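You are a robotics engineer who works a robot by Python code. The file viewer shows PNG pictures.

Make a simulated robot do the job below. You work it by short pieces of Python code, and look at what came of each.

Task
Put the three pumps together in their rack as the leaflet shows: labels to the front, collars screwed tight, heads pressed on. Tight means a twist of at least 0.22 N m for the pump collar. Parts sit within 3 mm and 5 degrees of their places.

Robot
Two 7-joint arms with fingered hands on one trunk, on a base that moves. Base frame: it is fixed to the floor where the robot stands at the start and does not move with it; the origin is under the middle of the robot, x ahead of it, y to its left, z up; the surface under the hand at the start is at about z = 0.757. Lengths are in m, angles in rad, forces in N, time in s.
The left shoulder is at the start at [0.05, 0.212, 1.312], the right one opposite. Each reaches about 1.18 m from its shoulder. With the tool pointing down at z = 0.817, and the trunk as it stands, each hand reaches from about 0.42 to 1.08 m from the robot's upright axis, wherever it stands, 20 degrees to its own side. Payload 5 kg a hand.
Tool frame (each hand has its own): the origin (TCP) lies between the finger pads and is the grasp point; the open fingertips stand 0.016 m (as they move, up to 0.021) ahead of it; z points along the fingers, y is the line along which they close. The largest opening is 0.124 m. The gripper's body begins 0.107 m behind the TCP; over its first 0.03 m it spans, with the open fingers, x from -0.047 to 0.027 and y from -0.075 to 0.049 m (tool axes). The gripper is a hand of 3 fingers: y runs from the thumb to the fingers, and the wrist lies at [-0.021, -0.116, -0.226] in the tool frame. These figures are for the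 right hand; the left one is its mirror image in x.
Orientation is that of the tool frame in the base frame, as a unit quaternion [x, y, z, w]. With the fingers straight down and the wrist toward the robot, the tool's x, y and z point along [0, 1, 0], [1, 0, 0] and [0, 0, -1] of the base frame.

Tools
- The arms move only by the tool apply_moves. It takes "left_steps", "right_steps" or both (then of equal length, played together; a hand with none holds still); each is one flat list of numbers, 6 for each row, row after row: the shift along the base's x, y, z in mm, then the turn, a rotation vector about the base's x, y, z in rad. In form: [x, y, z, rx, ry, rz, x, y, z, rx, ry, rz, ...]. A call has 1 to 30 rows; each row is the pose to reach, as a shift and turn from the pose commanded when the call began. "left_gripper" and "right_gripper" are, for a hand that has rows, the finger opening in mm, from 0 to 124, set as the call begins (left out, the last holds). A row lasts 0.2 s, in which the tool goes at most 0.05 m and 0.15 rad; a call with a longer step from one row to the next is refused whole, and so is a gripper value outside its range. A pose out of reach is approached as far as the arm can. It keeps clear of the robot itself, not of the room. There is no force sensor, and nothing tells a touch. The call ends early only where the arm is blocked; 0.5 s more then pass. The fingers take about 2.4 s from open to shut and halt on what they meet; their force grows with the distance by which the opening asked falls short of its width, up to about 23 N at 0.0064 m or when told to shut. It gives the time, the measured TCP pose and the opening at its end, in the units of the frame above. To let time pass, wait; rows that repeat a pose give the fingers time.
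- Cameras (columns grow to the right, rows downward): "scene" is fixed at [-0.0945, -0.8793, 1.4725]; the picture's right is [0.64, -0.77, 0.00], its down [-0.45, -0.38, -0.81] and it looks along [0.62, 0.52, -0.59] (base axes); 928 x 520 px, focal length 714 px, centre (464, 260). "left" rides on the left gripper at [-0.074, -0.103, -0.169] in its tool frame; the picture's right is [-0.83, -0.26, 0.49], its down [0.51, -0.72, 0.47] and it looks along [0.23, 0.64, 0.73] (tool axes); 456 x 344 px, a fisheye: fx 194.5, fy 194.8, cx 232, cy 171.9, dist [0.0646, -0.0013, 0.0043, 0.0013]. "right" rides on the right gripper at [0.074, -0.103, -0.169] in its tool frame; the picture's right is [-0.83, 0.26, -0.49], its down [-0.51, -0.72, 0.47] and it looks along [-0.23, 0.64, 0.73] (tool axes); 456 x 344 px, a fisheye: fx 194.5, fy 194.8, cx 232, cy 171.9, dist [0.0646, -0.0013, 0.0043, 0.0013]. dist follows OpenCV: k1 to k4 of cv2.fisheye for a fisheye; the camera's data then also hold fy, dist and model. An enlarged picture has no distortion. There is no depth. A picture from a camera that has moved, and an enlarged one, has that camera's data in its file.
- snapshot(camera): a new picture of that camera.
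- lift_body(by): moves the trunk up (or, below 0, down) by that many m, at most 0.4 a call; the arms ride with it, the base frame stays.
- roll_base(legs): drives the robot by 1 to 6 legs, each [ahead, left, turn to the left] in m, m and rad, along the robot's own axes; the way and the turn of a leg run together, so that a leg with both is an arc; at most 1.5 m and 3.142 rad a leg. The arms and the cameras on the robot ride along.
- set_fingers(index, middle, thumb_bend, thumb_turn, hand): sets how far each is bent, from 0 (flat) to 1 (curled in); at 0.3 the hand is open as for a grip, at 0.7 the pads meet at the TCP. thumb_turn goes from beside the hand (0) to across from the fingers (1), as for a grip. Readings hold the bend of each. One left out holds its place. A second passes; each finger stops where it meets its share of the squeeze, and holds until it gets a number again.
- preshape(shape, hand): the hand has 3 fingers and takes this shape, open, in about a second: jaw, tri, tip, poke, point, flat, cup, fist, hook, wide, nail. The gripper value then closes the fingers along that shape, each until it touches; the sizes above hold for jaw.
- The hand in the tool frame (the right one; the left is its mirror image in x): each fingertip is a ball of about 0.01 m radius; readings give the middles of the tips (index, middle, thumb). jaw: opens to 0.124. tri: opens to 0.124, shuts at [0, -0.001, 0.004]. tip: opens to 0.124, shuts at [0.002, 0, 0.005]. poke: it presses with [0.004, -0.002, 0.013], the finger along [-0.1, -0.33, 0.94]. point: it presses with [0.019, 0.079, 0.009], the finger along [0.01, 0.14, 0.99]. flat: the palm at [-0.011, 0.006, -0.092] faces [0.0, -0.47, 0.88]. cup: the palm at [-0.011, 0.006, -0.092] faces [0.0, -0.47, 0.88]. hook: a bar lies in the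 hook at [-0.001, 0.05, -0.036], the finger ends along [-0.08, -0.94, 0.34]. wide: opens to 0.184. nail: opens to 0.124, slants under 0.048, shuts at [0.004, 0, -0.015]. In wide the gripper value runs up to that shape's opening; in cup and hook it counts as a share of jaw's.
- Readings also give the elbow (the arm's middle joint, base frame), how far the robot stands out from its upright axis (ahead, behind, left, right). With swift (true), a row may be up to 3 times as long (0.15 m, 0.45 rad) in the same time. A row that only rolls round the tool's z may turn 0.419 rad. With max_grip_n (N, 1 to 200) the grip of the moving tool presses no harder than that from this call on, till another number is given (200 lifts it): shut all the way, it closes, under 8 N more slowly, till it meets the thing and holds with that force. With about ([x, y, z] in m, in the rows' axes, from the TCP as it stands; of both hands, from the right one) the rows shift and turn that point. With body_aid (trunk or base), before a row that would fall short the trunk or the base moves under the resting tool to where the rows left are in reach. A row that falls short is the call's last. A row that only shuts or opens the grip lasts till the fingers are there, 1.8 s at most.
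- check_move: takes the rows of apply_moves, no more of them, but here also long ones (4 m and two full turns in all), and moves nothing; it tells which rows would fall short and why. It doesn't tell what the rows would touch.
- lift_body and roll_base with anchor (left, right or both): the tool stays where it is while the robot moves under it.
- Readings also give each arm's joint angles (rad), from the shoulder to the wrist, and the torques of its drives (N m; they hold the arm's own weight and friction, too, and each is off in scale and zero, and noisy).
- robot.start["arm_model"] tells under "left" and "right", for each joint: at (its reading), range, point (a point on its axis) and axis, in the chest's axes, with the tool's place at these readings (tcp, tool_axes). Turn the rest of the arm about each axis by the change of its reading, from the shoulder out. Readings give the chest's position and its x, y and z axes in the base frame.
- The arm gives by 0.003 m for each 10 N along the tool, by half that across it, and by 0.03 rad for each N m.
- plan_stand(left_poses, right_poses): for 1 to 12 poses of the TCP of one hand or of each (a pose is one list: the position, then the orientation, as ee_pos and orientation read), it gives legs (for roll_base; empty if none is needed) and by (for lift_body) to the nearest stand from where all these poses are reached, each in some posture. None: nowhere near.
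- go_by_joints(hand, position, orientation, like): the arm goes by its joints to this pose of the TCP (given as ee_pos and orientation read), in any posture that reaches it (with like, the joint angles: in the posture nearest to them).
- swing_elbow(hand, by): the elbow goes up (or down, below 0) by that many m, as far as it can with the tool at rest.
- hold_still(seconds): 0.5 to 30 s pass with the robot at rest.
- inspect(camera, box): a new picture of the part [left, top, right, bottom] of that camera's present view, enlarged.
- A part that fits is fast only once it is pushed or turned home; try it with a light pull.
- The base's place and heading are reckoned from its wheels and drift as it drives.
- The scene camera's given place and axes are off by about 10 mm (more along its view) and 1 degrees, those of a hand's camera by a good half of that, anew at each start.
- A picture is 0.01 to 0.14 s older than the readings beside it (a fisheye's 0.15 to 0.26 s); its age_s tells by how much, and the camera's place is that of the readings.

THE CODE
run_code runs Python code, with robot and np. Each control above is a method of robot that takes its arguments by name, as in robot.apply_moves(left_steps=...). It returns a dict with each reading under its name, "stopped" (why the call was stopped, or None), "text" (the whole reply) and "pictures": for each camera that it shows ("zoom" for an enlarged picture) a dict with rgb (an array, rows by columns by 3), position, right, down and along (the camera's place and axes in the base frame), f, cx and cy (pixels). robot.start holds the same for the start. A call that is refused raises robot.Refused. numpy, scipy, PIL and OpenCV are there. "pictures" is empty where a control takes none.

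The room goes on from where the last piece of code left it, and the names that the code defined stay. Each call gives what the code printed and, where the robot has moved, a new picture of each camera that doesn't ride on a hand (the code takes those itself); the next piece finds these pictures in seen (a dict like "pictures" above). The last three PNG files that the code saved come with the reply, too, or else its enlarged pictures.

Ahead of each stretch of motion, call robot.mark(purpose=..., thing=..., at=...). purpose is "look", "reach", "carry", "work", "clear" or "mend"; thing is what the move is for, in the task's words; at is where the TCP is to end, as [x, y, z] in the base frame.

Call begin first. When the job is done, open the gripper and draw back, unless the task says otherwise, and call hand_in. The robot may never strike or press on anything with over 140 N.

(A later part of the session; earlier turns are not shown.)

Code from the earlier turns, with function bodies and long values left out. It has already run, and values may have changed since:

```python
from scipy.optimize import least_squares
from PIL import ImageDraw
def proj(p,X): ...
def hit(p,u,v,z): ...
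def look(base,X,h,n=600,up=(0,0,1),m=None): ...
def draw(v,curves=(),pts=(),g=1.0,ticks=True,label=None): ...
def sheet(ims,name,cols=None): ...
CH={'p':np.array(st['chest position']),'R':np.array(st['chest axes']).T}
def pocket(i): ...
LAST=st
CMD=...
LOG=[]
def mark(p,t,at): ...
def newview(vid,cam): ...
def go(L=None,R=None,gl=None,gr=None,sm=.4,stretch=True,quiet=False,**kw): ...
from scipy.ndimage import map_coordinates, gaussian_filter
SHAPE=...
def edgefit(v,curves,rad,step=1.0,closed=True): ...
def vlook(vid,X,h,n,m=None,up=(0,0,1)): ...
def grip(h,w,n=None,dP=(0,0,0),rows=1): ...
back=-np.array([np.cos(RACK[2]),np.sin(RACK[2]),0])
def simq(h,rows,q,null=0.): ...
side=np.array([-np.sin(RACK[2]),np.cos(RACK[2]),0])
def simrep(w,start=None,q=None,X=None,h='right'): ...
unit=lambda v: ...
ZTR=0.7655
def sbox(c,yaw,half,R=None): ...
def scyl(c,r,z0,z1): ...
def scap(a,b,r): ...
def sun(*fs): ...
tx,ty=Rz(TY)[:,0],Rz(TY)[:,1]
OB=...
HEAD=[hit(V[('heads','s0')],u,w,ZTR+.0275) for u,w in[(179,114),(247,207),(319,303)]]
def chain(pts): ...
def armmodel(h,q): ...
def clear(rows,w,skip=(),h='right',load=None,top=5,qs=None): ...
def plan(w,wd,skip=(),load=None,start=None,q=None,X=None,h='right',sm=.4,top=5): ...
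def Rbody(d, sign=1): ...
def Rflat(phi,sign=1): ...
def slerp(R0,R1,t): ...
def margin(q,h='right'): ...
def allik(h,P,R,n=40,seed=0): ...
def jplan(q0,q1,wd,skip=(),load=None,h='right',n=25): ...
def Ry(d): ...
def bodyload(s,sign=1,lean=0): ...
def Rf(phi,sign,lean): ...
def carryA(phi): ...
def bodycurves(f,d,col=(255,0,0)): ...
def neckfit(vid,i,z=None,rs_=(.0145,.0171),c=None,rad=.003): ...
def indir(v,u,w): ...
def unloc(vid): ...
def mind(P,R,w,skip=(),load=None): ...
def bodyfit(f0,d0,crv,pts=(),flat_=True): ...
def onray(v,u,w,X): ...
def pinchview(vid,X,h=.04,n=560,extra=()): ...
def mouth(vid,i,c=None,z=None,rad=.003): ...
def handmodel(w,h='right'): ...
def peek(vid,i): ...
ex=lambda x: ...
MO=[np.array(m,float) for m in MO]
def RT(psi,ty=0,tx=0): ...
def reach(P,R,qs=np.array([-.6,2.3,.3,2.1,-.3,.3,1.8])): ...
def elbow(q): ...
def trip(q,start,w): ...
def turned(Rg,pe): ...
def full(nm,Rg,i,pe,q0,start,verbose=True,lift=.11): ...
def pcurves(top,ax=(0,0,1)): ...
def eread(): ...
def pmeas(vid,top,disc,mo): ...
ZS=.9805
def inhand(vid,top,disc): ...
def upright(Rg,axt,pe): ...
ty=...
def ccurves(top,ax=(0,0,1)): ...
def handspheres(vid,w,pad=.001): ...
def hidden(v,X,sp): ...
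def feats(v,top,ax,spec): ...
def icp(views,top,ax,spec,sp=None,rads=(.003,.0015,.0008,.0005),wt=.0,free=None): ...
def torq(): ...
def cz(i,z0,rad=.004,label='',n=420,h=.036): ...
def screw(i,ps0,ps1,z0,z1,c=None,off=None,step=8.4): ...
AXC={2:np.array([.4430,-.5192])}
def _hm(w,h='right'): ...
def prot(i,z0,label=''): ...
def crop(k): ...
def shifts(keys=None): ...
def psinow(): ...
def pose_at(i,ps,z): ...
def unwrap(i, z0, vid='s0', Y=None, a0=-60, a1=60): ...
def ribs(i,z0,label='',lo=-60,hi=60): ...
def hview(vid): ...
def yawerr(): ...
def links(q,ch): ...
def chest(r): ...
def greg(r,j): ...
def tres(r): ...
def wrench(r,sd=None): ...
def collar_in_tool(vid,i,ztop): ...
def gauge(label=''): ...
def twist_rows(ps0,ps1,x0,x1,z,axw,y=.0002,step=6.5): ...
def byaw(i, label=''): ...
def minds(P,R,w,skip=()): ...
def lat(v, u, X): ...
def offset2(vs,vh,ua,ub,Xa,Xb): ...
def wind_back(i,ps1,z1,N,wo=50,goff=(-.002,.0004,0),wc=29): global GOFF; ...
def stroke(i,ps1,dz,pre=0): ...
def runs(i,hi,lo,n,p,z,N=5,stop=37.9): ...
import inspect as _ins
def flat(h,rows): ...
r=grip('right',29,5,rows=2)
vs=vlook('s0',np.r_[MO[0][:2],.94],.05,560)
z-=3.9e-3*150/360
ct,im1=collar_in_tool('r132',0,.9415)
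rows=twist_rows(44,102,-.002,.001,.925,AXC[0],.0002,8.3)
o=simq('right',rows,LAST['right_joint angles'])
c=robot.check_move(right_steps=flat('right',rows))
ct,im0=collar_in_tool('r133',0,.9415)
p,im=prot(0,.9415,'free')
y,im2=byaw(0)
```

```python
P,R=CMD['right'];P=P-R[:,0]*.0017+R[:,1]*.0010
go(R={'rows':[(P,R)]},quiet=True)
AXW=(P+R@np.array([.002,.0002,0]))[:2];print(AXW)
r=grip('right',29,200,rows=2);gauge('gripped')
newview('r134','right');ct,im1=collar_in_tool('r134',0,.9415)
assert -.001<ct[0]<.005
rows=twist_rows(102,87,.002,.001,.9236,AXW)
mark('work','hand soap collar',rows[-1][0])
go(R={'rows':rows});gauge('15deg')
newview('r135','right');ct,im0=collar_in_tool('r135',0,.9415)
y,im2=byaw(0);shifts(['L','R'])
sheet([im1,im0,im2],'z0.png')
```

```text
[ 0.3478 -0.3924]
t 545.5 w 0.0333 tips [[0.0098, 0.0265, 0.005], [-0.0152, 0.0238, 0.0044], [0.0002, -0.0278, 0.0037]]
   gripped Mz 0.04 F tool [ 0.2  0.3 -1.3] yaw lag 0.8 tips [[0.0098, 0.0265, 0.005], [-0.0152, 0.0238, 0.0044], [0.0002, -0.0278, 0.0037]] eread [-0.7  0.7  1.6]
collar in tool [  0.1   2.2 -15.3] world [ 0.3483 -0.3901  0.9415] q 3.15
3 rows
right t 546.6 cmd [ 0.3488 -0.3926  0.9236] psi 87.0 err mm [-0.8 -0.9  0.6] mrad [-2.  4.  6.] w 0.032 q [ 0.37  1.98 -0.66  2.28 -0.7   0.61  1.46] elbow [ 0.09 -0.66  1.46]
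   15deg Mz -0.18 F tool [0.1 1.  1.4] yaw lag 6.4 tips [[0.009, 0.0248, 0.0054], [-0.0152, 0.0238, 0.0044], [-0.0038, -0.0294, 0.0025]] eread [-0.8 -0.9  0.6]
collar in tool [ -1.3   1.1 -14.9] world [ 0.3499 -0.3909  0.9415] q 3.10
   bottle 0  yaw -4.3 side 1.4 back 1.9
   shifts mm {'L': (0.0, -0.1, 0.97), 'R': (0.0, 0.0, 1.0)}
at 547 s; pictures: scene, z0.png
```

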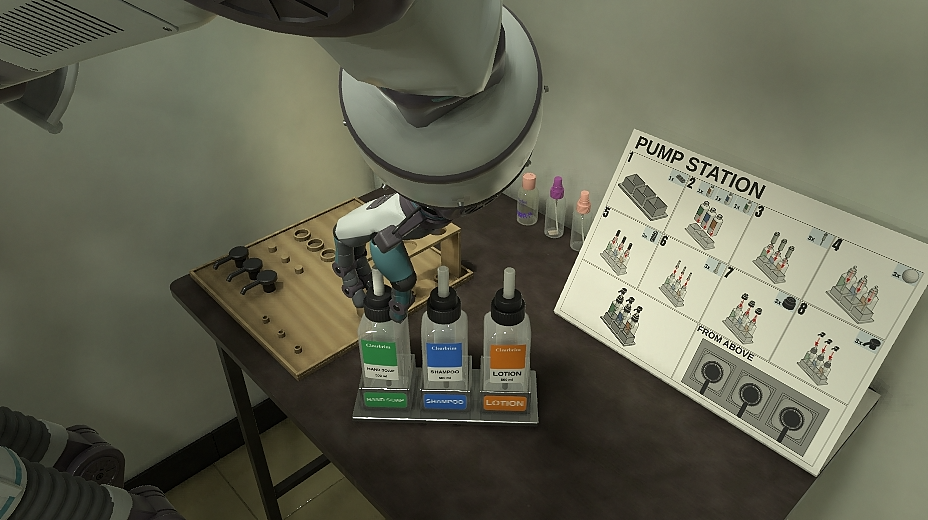

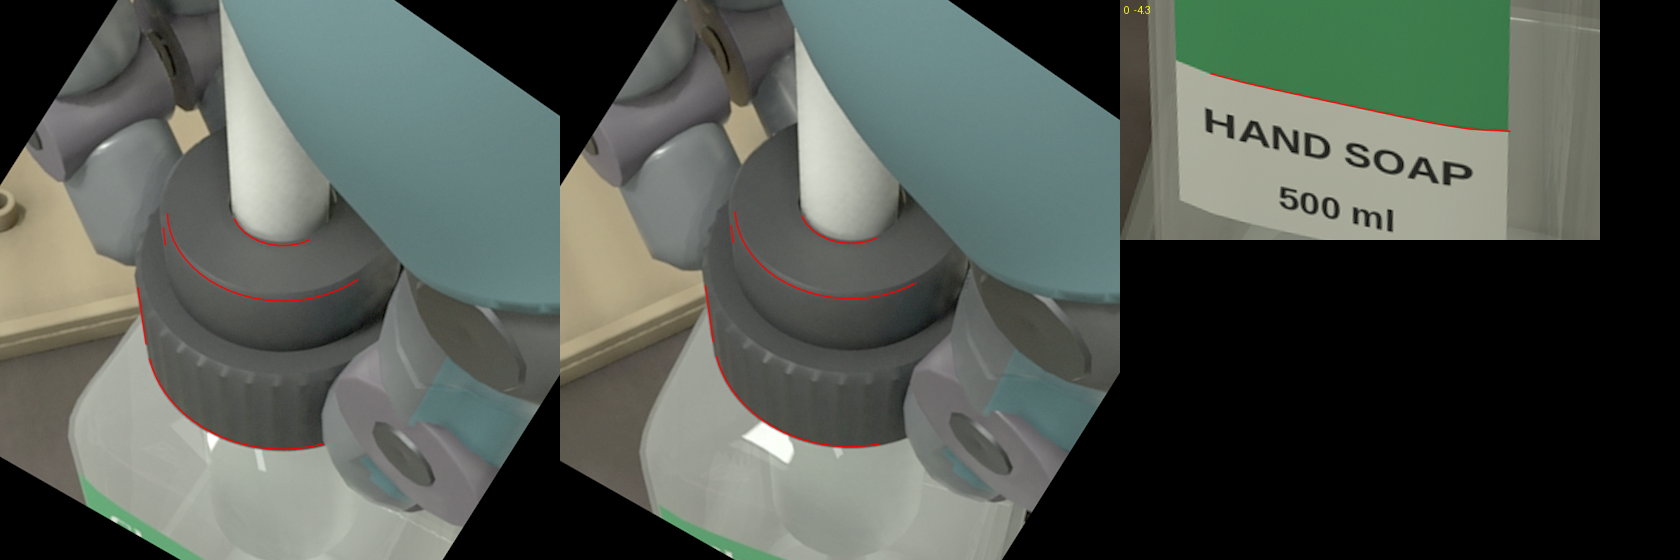

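```python
rows=twist_rows(87,81,.001,.0015,.9232,AXW)
go(R={'rows':rows});gauge('21deg')
newview('r136','right');ct,im0=collar_in_tool('r136',0,.9415)
y,im2=byaw(0);shifts(['L','R'])
sheet([im0,im2],'z0.png')
```

```text
1 rows
right t 547.3 cmd [ 0.3492 -0.3928  0.9232] psi 81.0 err mm [-1.  -0.9  1. ] mrad [ 0.  2. 11.] w 0.032 q [ 0.39  2.   -0.7   2.3  -0.66  0.54  1.48] elbow [ 0.08 -0.66  1.47]
   21deg Mz -0.31 F tool [-0.8 -1.1  1.4] yaw lag 10.9 tips [[0.0092, 0.0257, 0.0051], [-0.0146, 0.0237, 0.0048], [-0.0025, -0.0289, 0.0037]] eread [-1.  -0.9  1. ]
collar in tool [ -0.7   0.2 -16.2] world [ 0.3491 -0.3938  0.9415] q 3.39
   bottle 0  yaw -4.3 side 1.7 back 1.7
   shifts mm {'L': (0.0, -0.1, 0.97), 'R': (0.0, 0.0, 1.0)}
at 547 s; pictures: scene, z0.png
```

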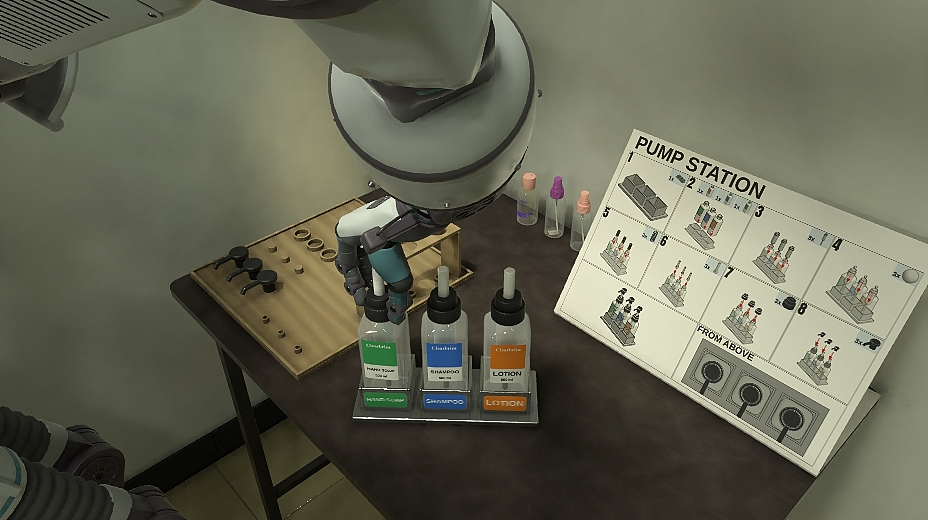

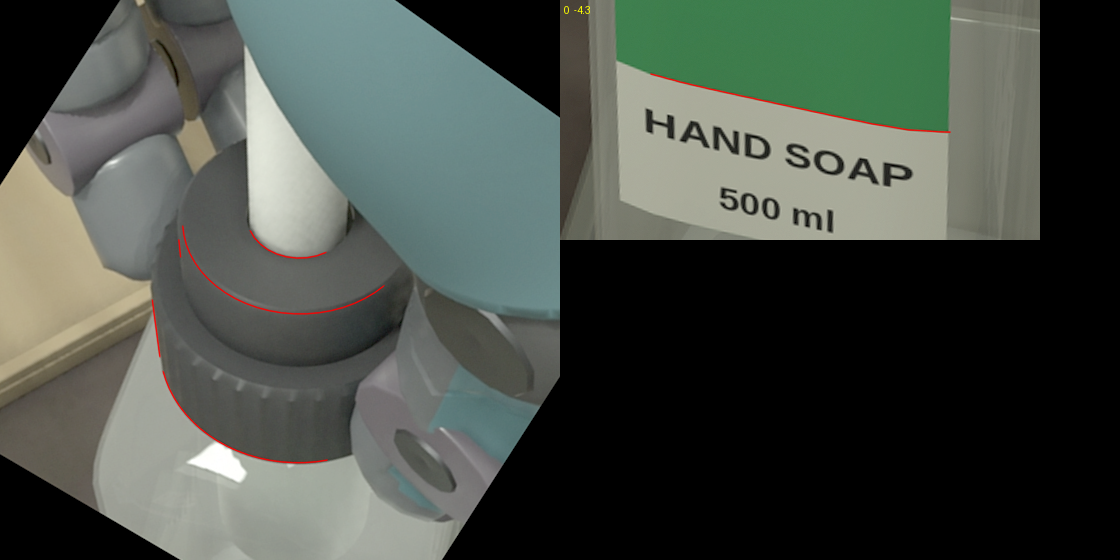

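```python
rows=twist_rows(81,76.5,.0015,.0015,.9232,AXW)
go(R={'rows':rows});gauge('25.5deg')
newview('r137','right');ct,im0=collar_in_tool('r137',0,.9415)
y,im2=byaw(0);shifts(['L','R'])
sheet([im0,im2],'z0.png')
```

```text
1 rows
right t 548.0 cmd [ 0.3492 -0.3929  0.9232] psi 76.5 err mm [1.4 0.5 2.6] mrad [-2.  2. 13.] w 0.0329 q [ 0.4   2.01 -0.73  2.31 -0.64  0.48  1.51] elbow [ 0.08 -0.65  1.48]
   25.5deg Mz -0.25 F tool [ 2.4 -0.  -1.1] yaw lag 13.2 tips [[0.0092, 0.0257, 0.0051], [-0.0146, 0.0237, 0.0048], [-0.0024, -0.0283, 0.0033]] eread [1.4 0.5 2.6]
collar in tool [  0.6   1.2 -14.8] world [ 0.3488 -0.3923  0.9415] q 3.02
   bottle 0  yaw -4.3 side 1.5 back 1.7
   shifts mm {'L': (0.0, -0.1, 0.97), 'R': (0.0, 0.0, 1.0)}
at 548 s; pictures: scene, z0.png
```

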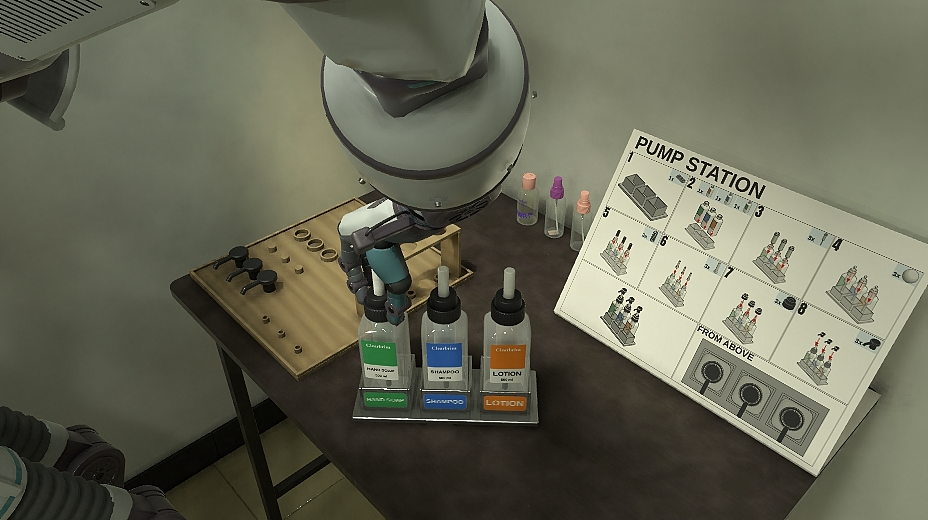

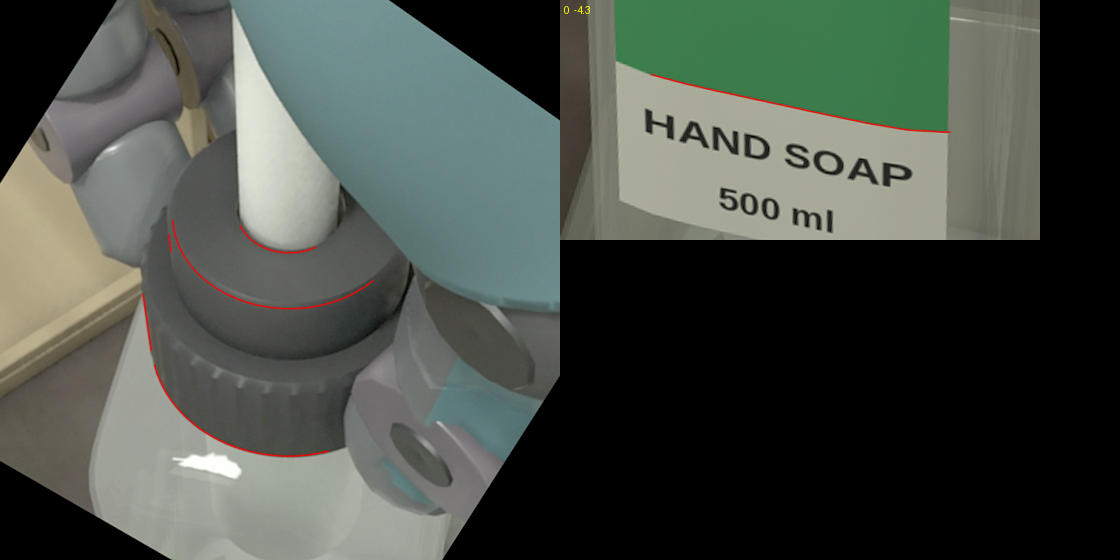

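```python
rows=twist_rows(76.5,72,.0015,.0015,.9228,AXW)
go(R={'rows':rows});gauge('30deg');print(np.round(wrench(LAST)[1],2))
newview('r138','right');ct,im0=collar_in_tool('r138',0,.9415)
y,im2=byaw(0);shifts(['L','R'])
sheet([im0,im2],'z0.png')
```

```text
1 rows
right t 548.7 cmd [ 0.3491 -0.393   0.9228] psi 72.0 err mm [1.3 0.6 2.5] mrad [-2.  0. 15.] w 0.033 q [ 0.41  2.02 -0.76  2.33 -0.61  0.42  1.54] elbow [ 0.07 -0.65  1.48]
   30deg Mz -0.54 F tool [ 4.2 -1.1  0.7] yaw lag 15.1 tips [[0.0092, 0.0257, 0.0051], [-0.015, 0.0241, 0.0039], [-0.0024, -0.0283, 0.0033]] eread [1.3 0.6 2.5]
[0.56 0.7  1.13 0.1  0.1  0.08]
collar in tool [  1.2   0.7 -16.9] world [ 0.3496 -0.3936  0.9415] q 3.31
   bottle 0  yaw -4.3 side 1.4 back 1.7
   shifts mm {'L': (0.0, -0.1, 0.97), 'R': (0.0, 0.0, 1.0)}
at 549 s; pictures: scene, z0.png
```

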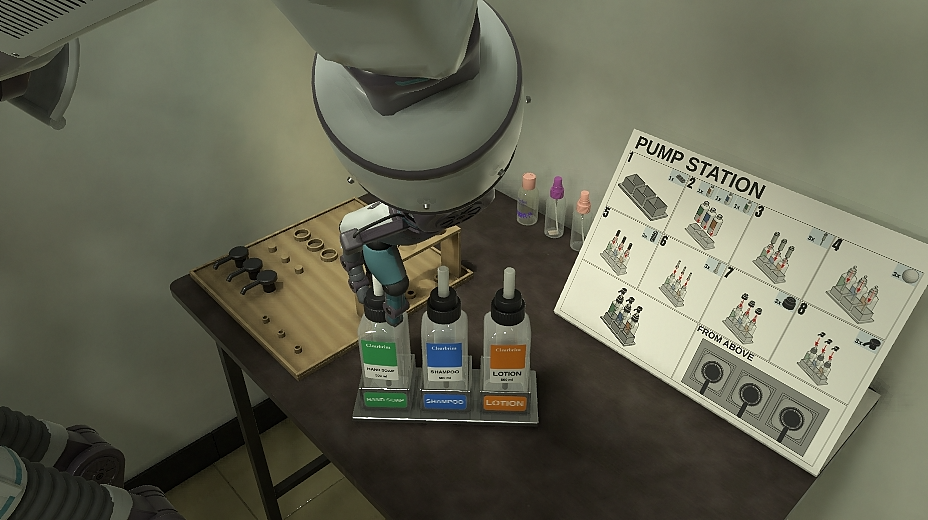

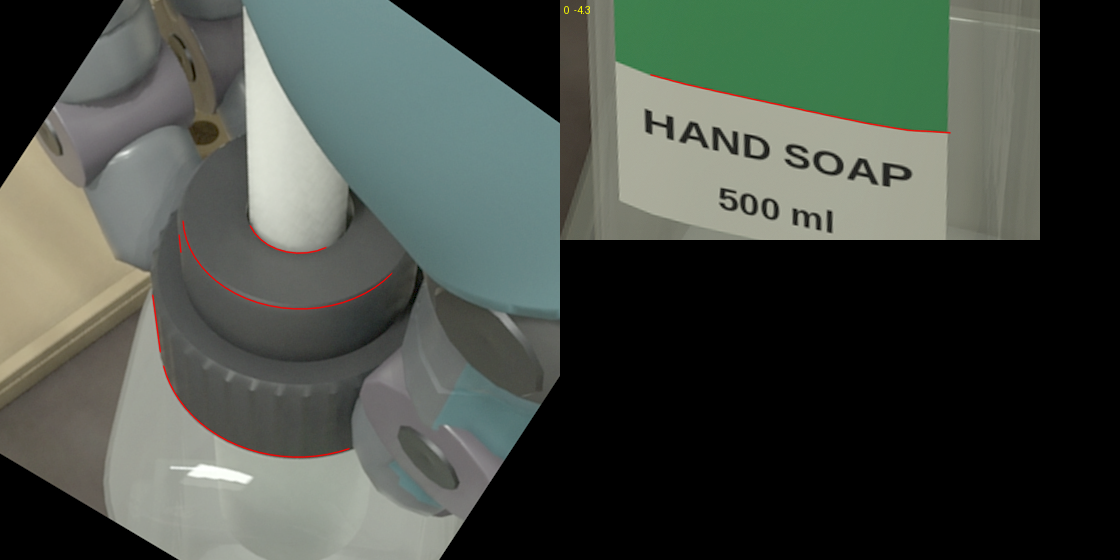

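```python
rows=twist_rows(72,90.5,.0015,.002,.9242,AXW)
go(R={'rows':rows});gauge('back')
y,im2=byaw(0);shifts(['L','R'])
newview('r139','right');ct,im0=collar_in_tool('r139',0,.9415)
sheet([im0,im2],'z0.png')
```

```text
3 rows
right t 549.8 cmd [ 0.3498 -0.3926  0.9242] psi 90.5 err mm [0.4 0.5 1.8] mrad [ 0. -4. -1.] w 0.0331 q [ 0.36  1.96 -0.64  2.27 -0.72  0.65  1.44] elbow [ 0.09 -0.66  1.45]
   back Mz 0.03 F tool [ 1.3  0.3 -0.8] yaw lag -0.7 tips [[0.0083, 0.0269, 0.0052], [-0.0161, 0.0218, 0.0033], [0.0057, -0.0278, 0.0042]] eread [0.4 0.5 1.8]
   bottle 0  yaw 3.3 side -0.0 back 0.5
   shifts mm {'L': (0.0, -0.1, 0.97), 'R': (0.0, 0.0, 1.0)}
collar in tool [  4.2   1.2 -15.2] world [ 0.3454 -0.3908  0.9415] q 3.15
at 550 s; pictures: scene, z0.png
```

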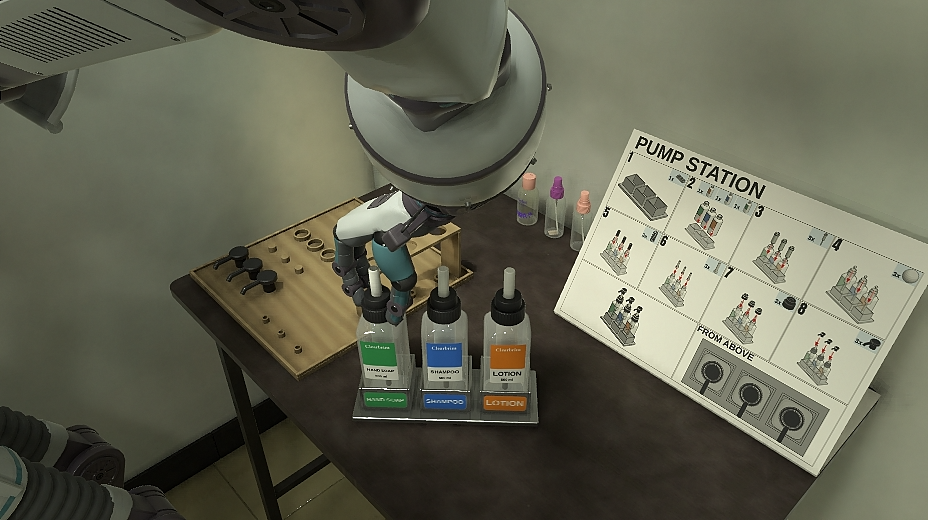

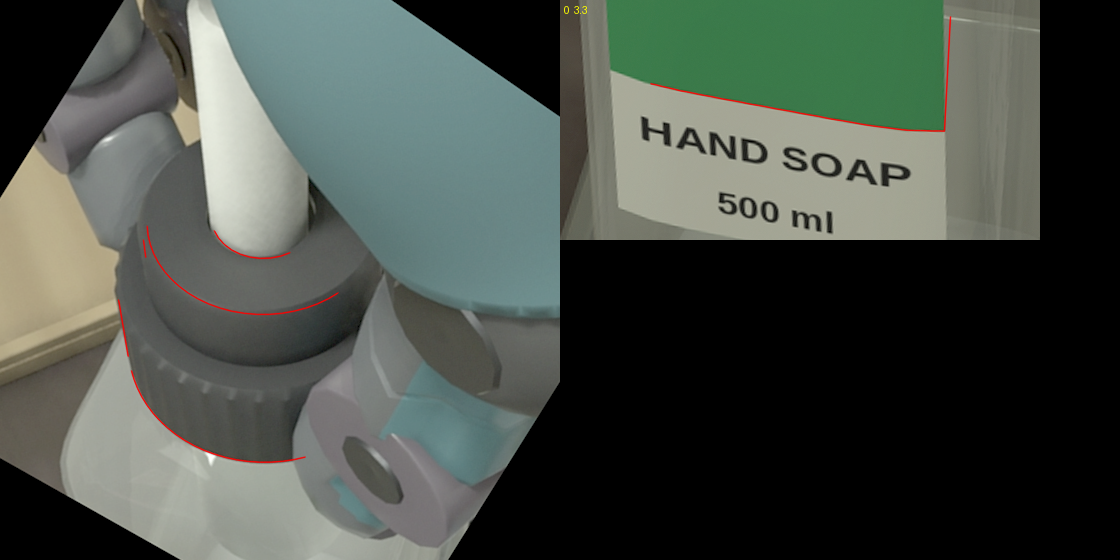

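```python
def byaw(i,label=''):
    C=np.r_[pocket(i)-.0305*np.array(back[:2]),.846];v=vlook('s0',C,.03,480,240);g=v['rgb'].astype(float);sat=g.max(2)-g.min(2);sat=gaussian_filter(sat/(g.max(2)+10),1.5)
    us=np.r_[np.arange(60,421,4)];vs=[];st=[]
    for u in us:
        d=-np.diff(sat[:,u-2:u+3].mean(1));k=d.argmax();st.append(d[k]);vs.append(k+.5+(d[k+1]-d[k-1])/(2*(2*d[k]-d[k+1]-d[k-1])+1e-9) if 0<k<len(d)-1 else np.nan)
    vs=np.array(vs);st=np.array(st);vs[st<.7*np.median(st)]=np.nan
    Pw=np.array([hit(v,u+.5,w+.5,.846) for u,w in zip(us,vs) if np.isfinite(w)]);s_=(Pw[:,:2]-C[:2])@np.array(side[:2]);b_=(Pw[:,:2]-C[:2])@np.array(back[:2])
    row=sat[int(np.nanmedian(vs))-25];on=np.where(row>.5*row.max())[0];uc=(on.min()+on.max())/2;sc=(hit(v,uc+.5,np.nanmedian(vs),.846)[:2]-C[:2])@np.array(side[:2])
    m=np.abs(s_-sc)<.015;co=np.polyfit(s_[m]-sc,b_[m],2);yaw=np.degrees(np.arctan(co[1]))*np.sign(np.cross(np.r_[side[:2],0],np.r_[back[:2],0])[2])
    print('   bottle %d %s yaw %.1f side %.1f back %.1f'%(i,label,yaw,sc*1000,co[2]*1000));return yaw,draw(v,[Pw],g=.7,label='%d %s %.1f'%(i,label,yaw))
sheet([byaw(i)[1] for i in range(3)],'z0.png')
```

```text
bottle 0  yaw -2.3 side -0.6 back 1.2
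   bottle 1  yaw 2.3 side 0.5 back 1.8
   bottle 2  yaw 2.7 side 1.2 back 1.5
at 550 s; pictures: z0.png
```

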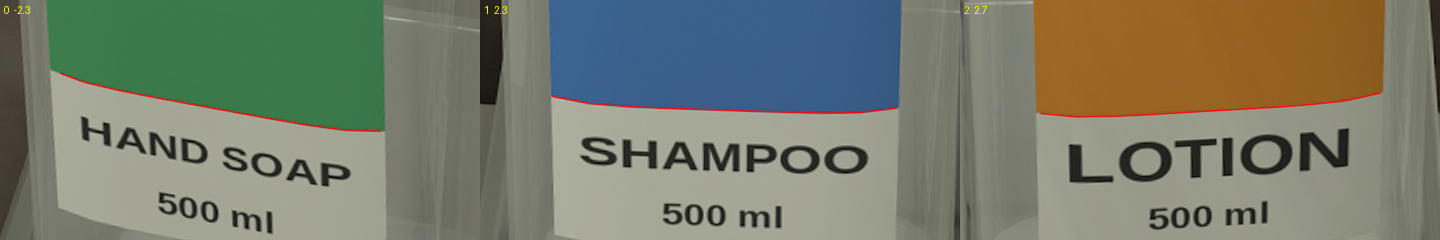

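```python
mark('clear','hand soap collar',CMD['right'][0]+[0,0,.085])
grip('right',52,None)
y,im2=byaw(0)
OB['top0']=scyl(MO[0],.0212,.908,.9415)
print(HEAD)
ims=[]
for k in range(3):
    v=vlook('s0',np.r_[HEAD[k][:2],.78]+[-.012,0,0],.05,640);ims.append(draw(v,g=.5,label='head%d'%(k+1)))
sheet(ims,'z0.png')
v=vlook('s0',np.r_[HEAD[1][:2],.78]+[-.012,0,0],.095,900);sheet([draw(v,g=.55)],'z1.png')
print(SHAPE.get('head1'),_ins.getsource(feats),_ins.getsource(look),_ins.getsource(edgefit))
```

```text
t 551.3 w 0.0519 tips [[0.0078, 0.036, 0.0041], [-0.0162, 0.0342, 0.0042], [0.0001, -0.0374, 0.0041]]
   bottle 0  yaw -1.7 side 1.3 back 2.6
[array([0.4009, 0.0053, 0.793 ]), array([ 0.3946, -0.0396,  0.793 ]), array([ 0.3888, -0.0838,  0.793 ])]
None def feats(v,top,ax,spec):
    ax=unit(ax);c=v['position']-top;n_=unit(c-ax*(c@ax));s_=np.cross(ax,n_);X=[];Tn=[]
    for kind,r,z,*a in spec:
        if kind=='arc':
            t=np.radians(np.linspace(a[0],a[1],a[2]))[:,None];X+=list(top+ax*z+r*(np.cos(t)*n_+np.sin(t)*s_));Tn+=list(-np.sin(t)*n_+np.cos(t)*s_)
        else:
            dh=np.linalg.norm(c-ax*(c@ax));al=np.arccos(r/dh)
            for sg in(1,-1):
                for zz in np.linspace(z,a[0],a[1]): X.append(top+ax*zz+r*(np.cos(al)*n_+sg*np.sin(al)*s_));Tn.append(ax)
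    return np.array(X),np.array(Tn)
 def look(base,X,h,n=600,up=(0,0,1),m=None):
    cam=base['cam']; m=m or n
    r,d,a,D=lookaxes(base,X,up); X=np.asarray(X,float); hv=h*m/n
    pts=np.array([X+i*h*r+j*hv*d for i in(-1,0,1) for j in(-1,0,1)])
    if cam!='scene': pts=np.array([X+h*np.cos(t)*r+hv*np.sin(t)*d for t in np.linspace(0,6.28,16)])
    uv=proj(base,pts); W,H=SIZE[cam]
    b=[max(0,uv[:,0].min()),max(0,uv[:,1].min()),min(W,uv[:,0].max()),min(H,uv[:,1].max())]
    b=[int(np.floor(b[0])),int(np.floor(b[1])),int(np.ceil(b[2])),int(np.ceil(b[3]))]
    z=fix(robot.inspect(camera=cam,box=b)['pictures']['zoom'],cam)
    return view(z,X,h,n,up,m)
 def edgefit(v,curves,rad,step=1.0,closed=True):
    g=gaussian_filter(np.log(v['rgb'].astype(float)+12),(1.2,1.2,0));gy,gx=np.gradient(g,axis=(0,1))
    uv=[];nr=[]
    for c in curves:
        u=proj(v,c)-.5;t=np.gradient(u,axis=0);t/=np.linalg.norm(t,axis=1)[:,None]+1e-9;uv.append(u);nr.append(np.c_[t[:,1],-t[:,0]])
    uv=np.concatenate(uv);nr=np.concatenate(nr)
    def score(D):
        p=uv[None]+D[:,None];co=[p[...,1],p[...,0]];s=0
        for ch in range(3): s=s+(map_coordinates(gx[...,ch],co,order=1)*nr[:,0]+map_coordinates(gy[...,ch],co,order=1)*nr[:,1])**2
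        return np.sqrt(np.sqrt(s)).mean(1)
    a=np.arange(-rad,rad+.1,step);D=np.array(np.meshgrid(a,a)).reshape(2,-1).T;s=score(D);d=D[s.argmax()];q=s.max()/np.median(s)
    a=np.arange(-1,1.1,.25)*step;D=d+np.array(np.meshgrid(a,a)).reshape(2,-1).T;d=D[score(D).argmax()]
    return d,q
at 551 s; pictures: scene, z0.png, z1.png
```

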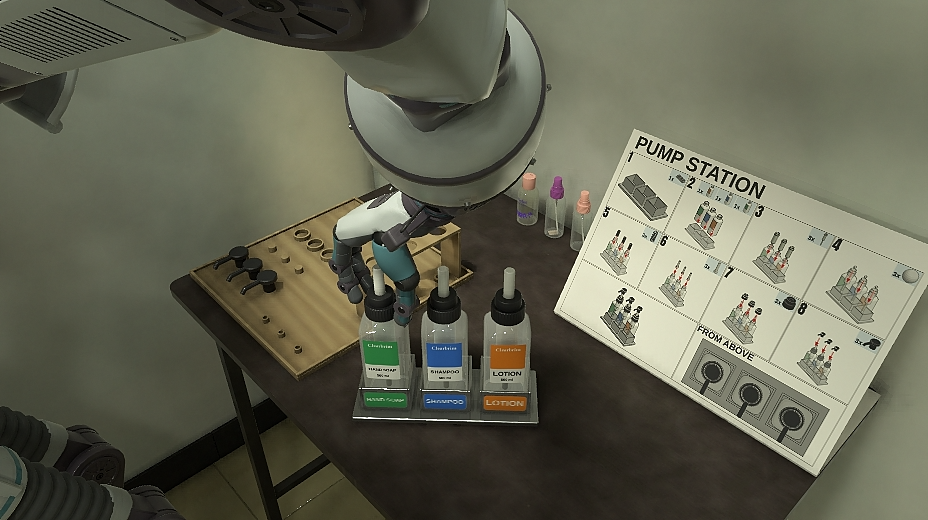

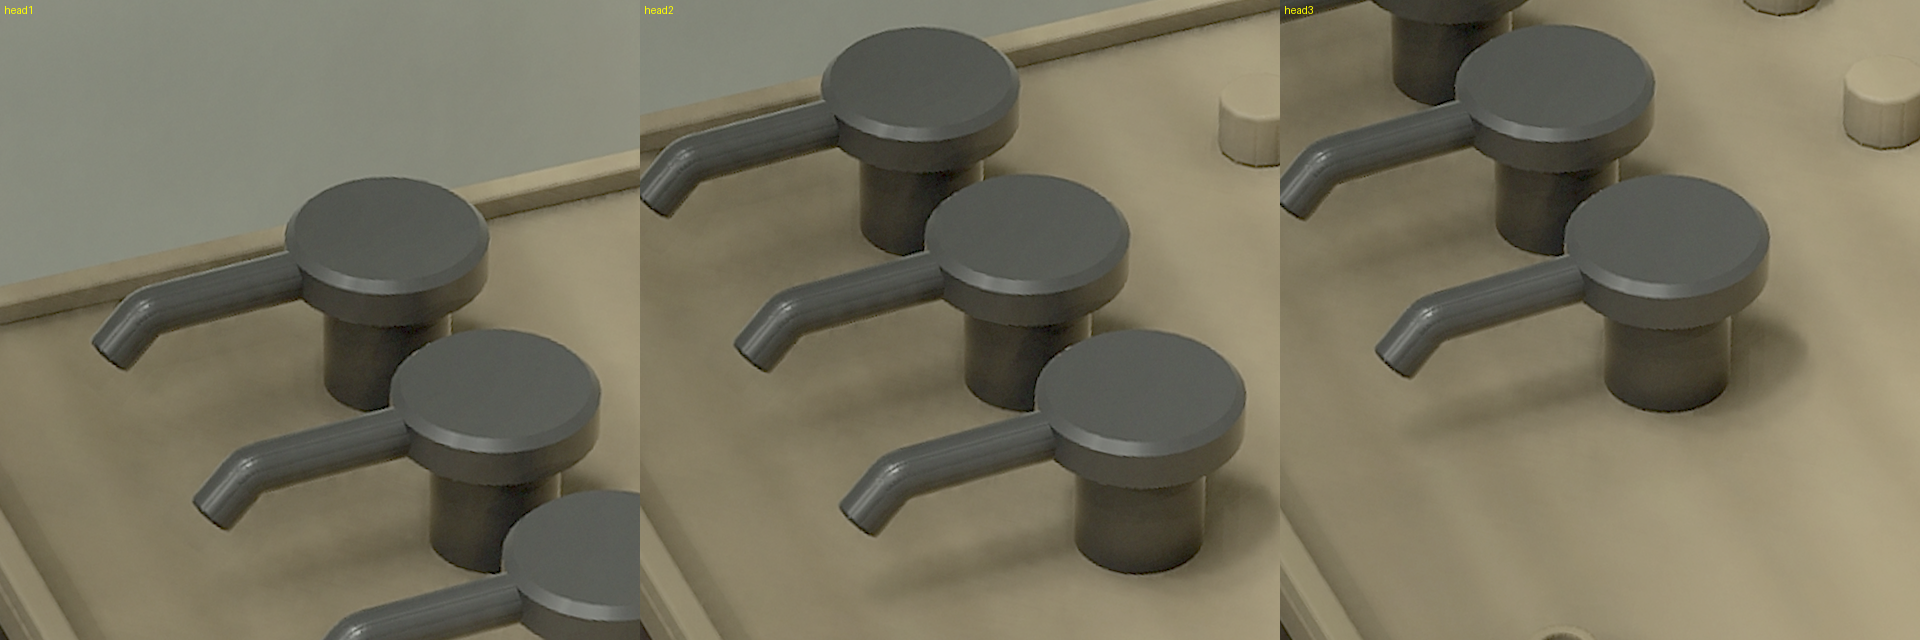

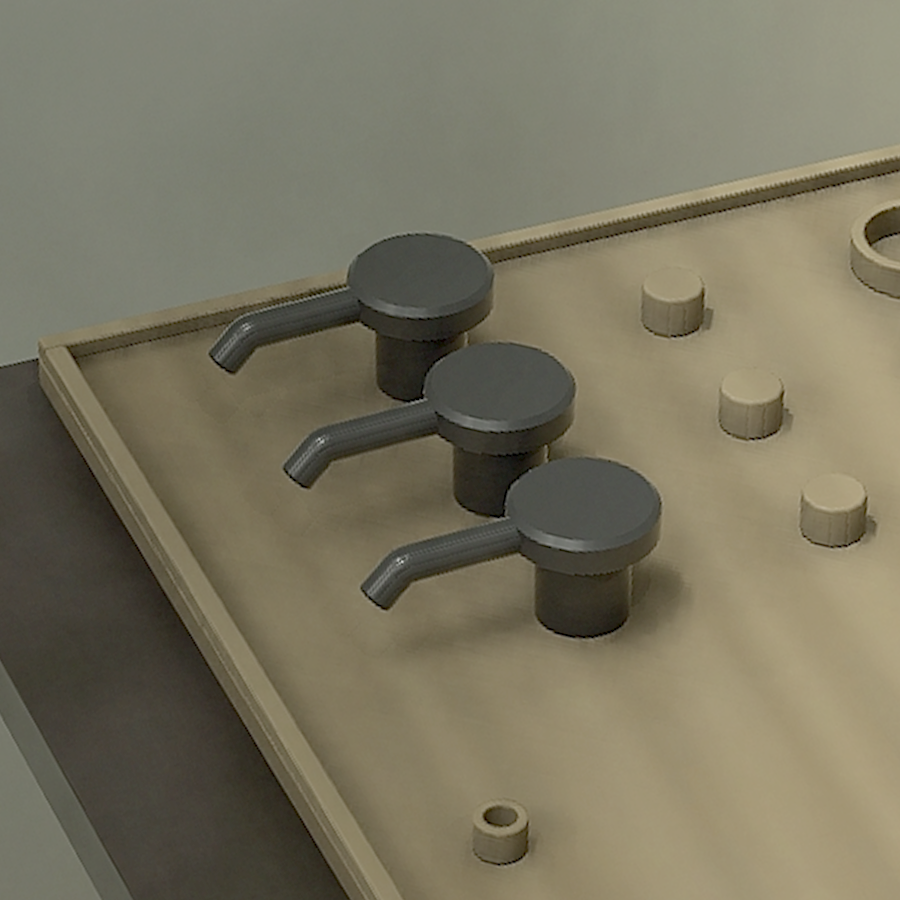

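```python
print(tx,ty,np.degrees(np.arctan2(tx[1],tx[0])),np.degrees(np.arctan2(-back[1],-back[0]))%360)
HP=dict(rt=.0147,ro=.016,zc=-.0013,zb=-.008,rs=.010,zs=-.0275,rn=.0038,za=-.0055,xb=.041,zB=-.007,xc=.049,zC=-.013)
def headR(ax,yaw):
    ax=unit(np.array(ax,float));d=np.array([np.cos(np.radians(yaw)),np.sin(np.radians(yaw)),0]);d=unit(d-ax*(d@ax));return np.c_[d,np.cross(ax,d),ax]
def hfeats(v,top,ax,yaw,hp=None):
    hp=hp or HP;Rh=headR(ax,yaw);top=np.array(top)
    X,Tn=feats(v,top,Rh[:,2],[('arc',hp['ro'],hp['zc'],100,260,22),('arc',hp['rt'],0,-70,70,16),('arc',hp['ro'],hp['zb'],-75,75,20),('side',hp['ro'],-.0025,-.007,4),('side',hp['rs'],-.021,-.026,5),('arc',hp['rs'],hp['zs'],-75,75,16)])
    X=list(X);Tn=list(Tn);kind=[0]*len(X)
    A=top+Rh@[.016,0,hp['za']];B=top+Rh@[hp['xb'],0,hp['zB']];C=top+Rh@[hp['xc'],0,hp['zC']]
    for a,b,ts in((A,B,np.linspace(.12,.88,14)),(B,C,np.linspace(.35,.9,5))):
        t=unit(b-a);nn=unit(np.cross(t,v['position']-a))
        for sg in(1,-1):
            for s in ts: X.append(a+(b-a)*s+sg*hp['rn']*nn);Tn.append(t);kind.append(1)
    t=unit(C-B);c=v['position']-C;n_=unit(c-t*(c@t));s_=np.cross(t,n_)
    for a in np.radians(np.linspace(-60,60,7)): X.append(C+hp['rn']*(np.cos(a)*n_+np.sin(a)*s_));Tn.append(-np.sin(a)*n_+np.cos(a)*s_);kind.append(1)
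    return np.array(X),np.array(Tn),np.array(kind)
def edges(v,X,Tn,rad,sp=None,thr=.012):
    if '_G' not in v:
        g=gaussian_filter(np.log(v['rgb'].astype(float)+10),(1.3,1.3,0));v['_G']=np.gradient(g,axis=(0,1))
    gy,gx=v['_G'];u=proj(v,X);t=proj(v,X+1e-4*Tn)-u;t/=np.linalg.norm(t,axis=1)[:,None];nr=np.c_[t[:,1],-t[:,0]]
    sc=v['f']/np.linalg.norm(X.mean(0)-v['position']);s=np.arange(-rad*sc,rad*sc+.1,.5);p=u[:,None]+s[None,:,None]*nr[:,None]-.5;co=[p[...,1],p[...,0]]
    e=np.sqrt(sum((map_coordinates(gx[...,ch],co,order=1)*nr[:,0,None]+map_coordinates(gy[...,ch],co,order=1)*nr[:,1,None])**2 for ch in range(3)))
    k=(e*np.exp(-.5*(s/(rad*sc))**2)).argmax(1);st=e[np.arange(len(k)),k];H,W=v['rgb'].shape[:2]
    ok=(st>thr)&(k>0)&(k<len(s)-1)&~hidden(v,X,sp)&(u[:,0]>8)&(u[:,0]<W-8)&(u[:,1]>8)&(u[:,1]<H-8)
    return ok,u+s[k][:,None]*nr,nr,sc,np.minimum(st/.04,1)
def dots(v,X,ok,g=.55,label=None):
    im=draw(v,g=g,label=label) if label else draw(v,g=g);d=ImageDraw.Draw(im)
    for (a,b),k in zip(proj(v,X)-.5,ok): d.ellipse([a-1.5,b-1.5,a+1.5,b+1.5],fill=(255,0,0) if k else (0,120,255))
    return im
v3=vlook('s0',np.r_[HEAD[2][:2],.78]+[-.012,0,0],.045,800)
keys=list(HP);x=np.r_[HEAD[2][:2],[HP[k] for k in keys]];YT=np.degrees(np.arctan2(-tx[1],-tx[0]))%360 if tx[0]>.5 else 172.2
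def unpack(x):
    hp=dict(zip(keys,x[2:]));return np.r_[x[:2],ZTR-hp['zs']],hp
for rad in(.002,.0015,.001,.0006,.0004):
    top,hp=unpack(x);X,Tn,kd=hfeats(v3,top,[0,0,1],YT,hp);ok,m,nr,sc,w_=edges(v3,X,Tn,rad)
    def f(x):
        top,hp=unpack(x);X,_,_=hfeats(v3,top,[0,0,1],YT,hp);return np.r_[(((proj(v3,X)-m)*nr).sum(1)/sc*1000*w_)[ok],(x[:2]-HEAD[2][:2])*3000,(x[2:]-[HP[k] for k in keys])*100]
    x=least_squares(f,x,loss='cauchy',f_scale=.2,x_scale=.001).x
top,hp=unpack(x);print(YT,np.round(top,4),{k:round(1000*v_,2) for k,v_ in hp.items()})
X,Tn,kd=hfeats(v3,top,[0,0,1],YT,hp);sheet([dots(v3,X,ok)],'z0.png')
```

```text
[ 0.9911 -0.1331 -0.    ] -0.3 -7.650000000000001 216.81755114772713
172.35000000000002 [ 0.3884 -0.0849  0.7925] {'rt': np.float64(16.01), 'ro': np.float64(15.83), 'zc': np.float64(0.39), 'zb': np.float64(-6.14), 'rs': np.float64(9.9), 'zs': np.float64(-27.01), 'rn': np.float64(3.77), 'za': np.float64(-3.61), 'xb': np.float64(39.96), 'zB': np.float64(-4.37), 'xc': np.float64(46.04), 'zC': np.float64(-11.02)}
at 551 s; pictures: z0.png
```

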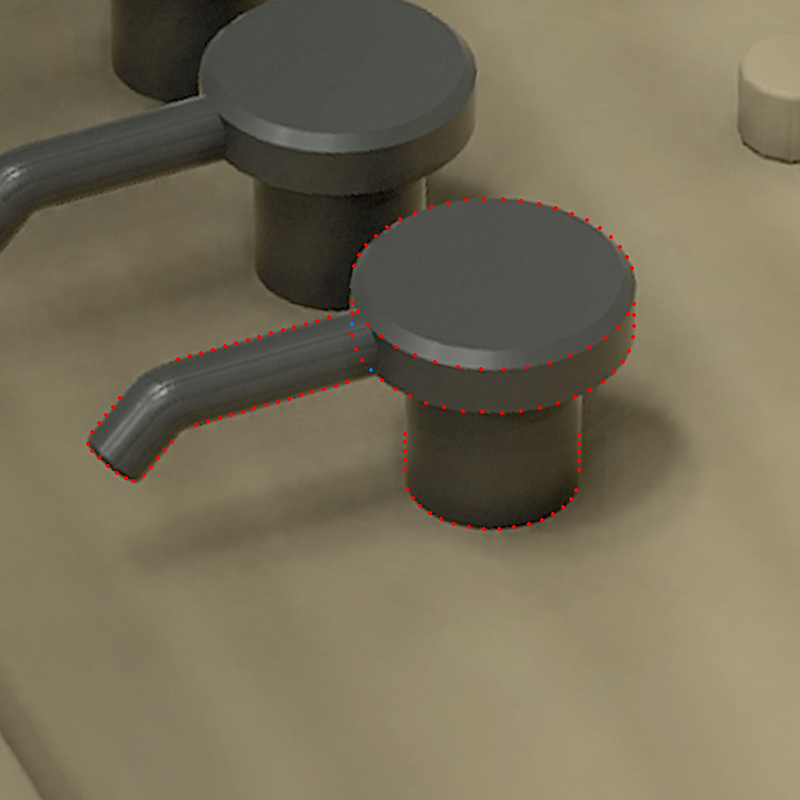

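```python
HP=dict(rt=.016,ro=.0159,zc=-.0009,zb=-.0075,rs=.0099,zs=-.0283,rn=.00377,za=-.0049,xb=.040,zB=-.0057,xc=.046,zC=-.0123)
_src=_ins.getsource(hfeats).replace("('arc',hp['rt'],0,-70,70,16)","('arc',hp['rt'],-.0013,-70,70,16)");exec(_src)
def hicp(views,top,ax,yaw,sps=None,rads=(.003,.0015,.0008,.0005),wt=0.,zfix=None,wyaw=0.):
    top=np.array(top,float);ax=unit(np.array(ax,float));ax0=ax.copy();y0=yaw;sps=sps or [None]*len(views)
    for rad in rads:
        obs=[]
        for v,sp in zip(views,sps):
            X,Tn,kd=hfeats(v,top,ax,yaw);ok,m,nr,sc,w_=edges(v,X,Tn,rad,sp);Rh=headR(ax,yaw)
            S=np.array([top+Rh@[x_,0,-.005] for x_ in np.arange(.02,.042,.003)]+[top+Rh@[.043,0,-.009]]);ok&=~(hidden(v,X,(S,np.full(len(S),.0045)))&(kd==0))
            S=np.array([top+Rh@[.0115*np.cos(a),.0115*np.sin(a),-.004] for a in np.arange(0,6.28,.4)]+[top+Rh@[0,0,-.004]]);Xs=X+unit(v['position']-top)*.008
            low=((X-top)@Rh[:,2]<-.01)&(kd==0);ok&=~(hidden(v,Xs,(S,np.r_[np.full(len(S)-1,.0045),.007]))&(low|(kd==1)))
            obs.append((v,ok,m,nr,sc,w_))
        def f(x):
            a=unit(np.r_[x[3:5],1]);o=[]
            for v,ok,m,nr,sc,w_ in obs:
                X,_,_=hfeats(v,x[:3],a,x[5]);o+=list((((proj(v,X)-m)*nr).sum(1)/sc*1000*w_)[ok])
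            return np.r_[o,wt*(x[3:5]-ax0[:2]/ax0[2]),0 if zfix is None else (x[2]-zfix)*1e4,wyaw*(x[5]-y0)]
        s_=least_squares(f,np.r_[top,ax[:2]/ax[2],yaw],loss='cauchy',f_scale=max(.15,rad*250),x_scale=[.001]*3+[.03]*2+[1.]);top=s_.x[:3];ax=unit(np.r_[s_.x[3:5],1]);yaw=s_.x[5]
    ims=[dots(v,hfeats(v,top,ax,yaw)[0],ok) for v,ok,*_ in obs]
    print('head top',np.round(top,4),'axis',np.round(ax,3),'yaw %.1f'%yaw,'n',[int(o[1].sum()) for o in obs],'med %.2f'%np.median(np.abs(s_.fun)))
    return top,ax,yaw,ims
HT=[];ims=[]
for k in range(3):
    v=vlook('s0',np.r_[HEAD[k][:2],.78]+[-.012,0,0],.045,560);t_,a_,y_,im=hicp([v],np.r_[HEAD[k][:2]+[-.0004,-.001],.7938],[0,0,1],172.35,wt=300,zfix=.7938,rads=(.0015,.0008,.0005));HT.append(t_);ims+=im
sheet(ims,'z0.png')
zs_=sorted({round(r['chest position'][2],2) for t,c,r in LOG if 'chest position' in r});print(zs_,CH)
low=[r for t,c,r in LOG if 'chest position' in r and r['chest position'][2]<CH['p'][2]-.06]
CHL=chest(low[-1]);print(CHL,[round(x['time_s']) for x in (low[0],low[-1])])
for t,c,r in LOG:
    if 'chest position' in r and r['chest position'][2]<CH['p'][2]-.06 and t>low[-1]['time_s']-45: print(t,np.round(c['right'][0],3),round(np.degrees(np.arctan2(c['right'][1][1,1],c['right'][1][0,1]))),np.round(r['right_joint angles'],2),np.round(r['right_elbow'],2))
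```

```text
head top [0.4004 0.0046 0.7938] axis [-0.  0.  1.] yaw 172.7 n [121] med 0.06
head top [ 0.3944 -0.0402  0.7938] axis [-0.  0.  1.] yaw 172.5 n [123] med 0.06
head top [ 0.3883 -0.0849  0.7938] axis [-0.  0.  1.] yaw 172.3 n [133] med 0.06
[1.22, 1.3, 1.31, 1.32] {'p': array([ 0.038 , -0.0008,  1.3001]), 'R': array([[ 0.9273,  0.0029,  0.3744],
       [-0.0027,  1.    , -0.0011],
       [-0.3744,  0.    ,  0.9273]])}
{'p': array([ 0.0603, -0.0011,  1.2231]), 'R': array([[ 0.8736,  0.0029,  0.4866],
       [-0.0025,  1.    , -0.0014],
       [-0.4866,  0.    ,  0.8736]])} [203, 226]
203.4 [ 0.454 -0.044  0.81 ] 108 [-0.66  2.55  0.63  2.22 -0.92  0.28  2.06] [ 0.47 -0.47  1.34]
204.2 [ 0.455 -0.045  0.81 ] 108 [-0.66  2.54  0.64  2.23 -0.95  0.3   2.08] [ 0.46 -0.47  1.34]
205.6 [ 0.455 -0.045  0.835] 108 [-0.66  2.47  0.72  2.25 -1.04  0.39  2.19] [ 0.45 -0.49  1.33]
208.9 [ 0.396 -0.456  0.988] 122 [-0.26  1.42  0.85  2.1  -0.97  1.75  1.53] [ 0.06 -0.69  1.16]
210.4 [ 0.396 -0.456  0.961] 122 [-0.28  1.41  0.81  2.11 -1.01  1.72  1.5 ] [ 0.06 -0.69  1.16]
212.3 [ 0.396 -0.456  0.961] 122 [-0.28  1.41  0.81  2.11 -1.01  1.72  1.5 ] [ 0.06 -0.69  1.16]
216.4 [0.485 0.002 0.81 ] 104 [-0.83  2.52  0.87  2.15 -1.27  0.42  2.47] [ 0.48 -0.47  1.28]
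218.1 [0.485 0.002 0.81 ] 104 [-0.83  2.52  0.87  2.15 -1.27  0.42  2.47] [ 0.48 -0.47  1.28]
219.4 [0.485 0.002 0.835] 104 [-0.78  2.5   0.89  2.17 -1.23  0.44  2.46] [ 0.47 -0.48  1.3 ]
222.8 [ 0.348 -0.39   0.989] 125 [-0.38  1.4   0.95  2.3  -0.96  1.68  1.62] [ 0.05 -0.69  1.16]
224.3 [ 0.347 -0.392  0.962] 125 [-0.4   1.39  0.9   2.3  -1.01  1.64  1.59] [ 0.04 -0.69  1.16]
225.9 [ 0.347 -0.392  0.962] 125 [-0.4   1.39  0.91  2.3  -1.01  1.64  1.59] [ 0.04 -0.69  1.16]
at 551 s; pictures: z0.png
```

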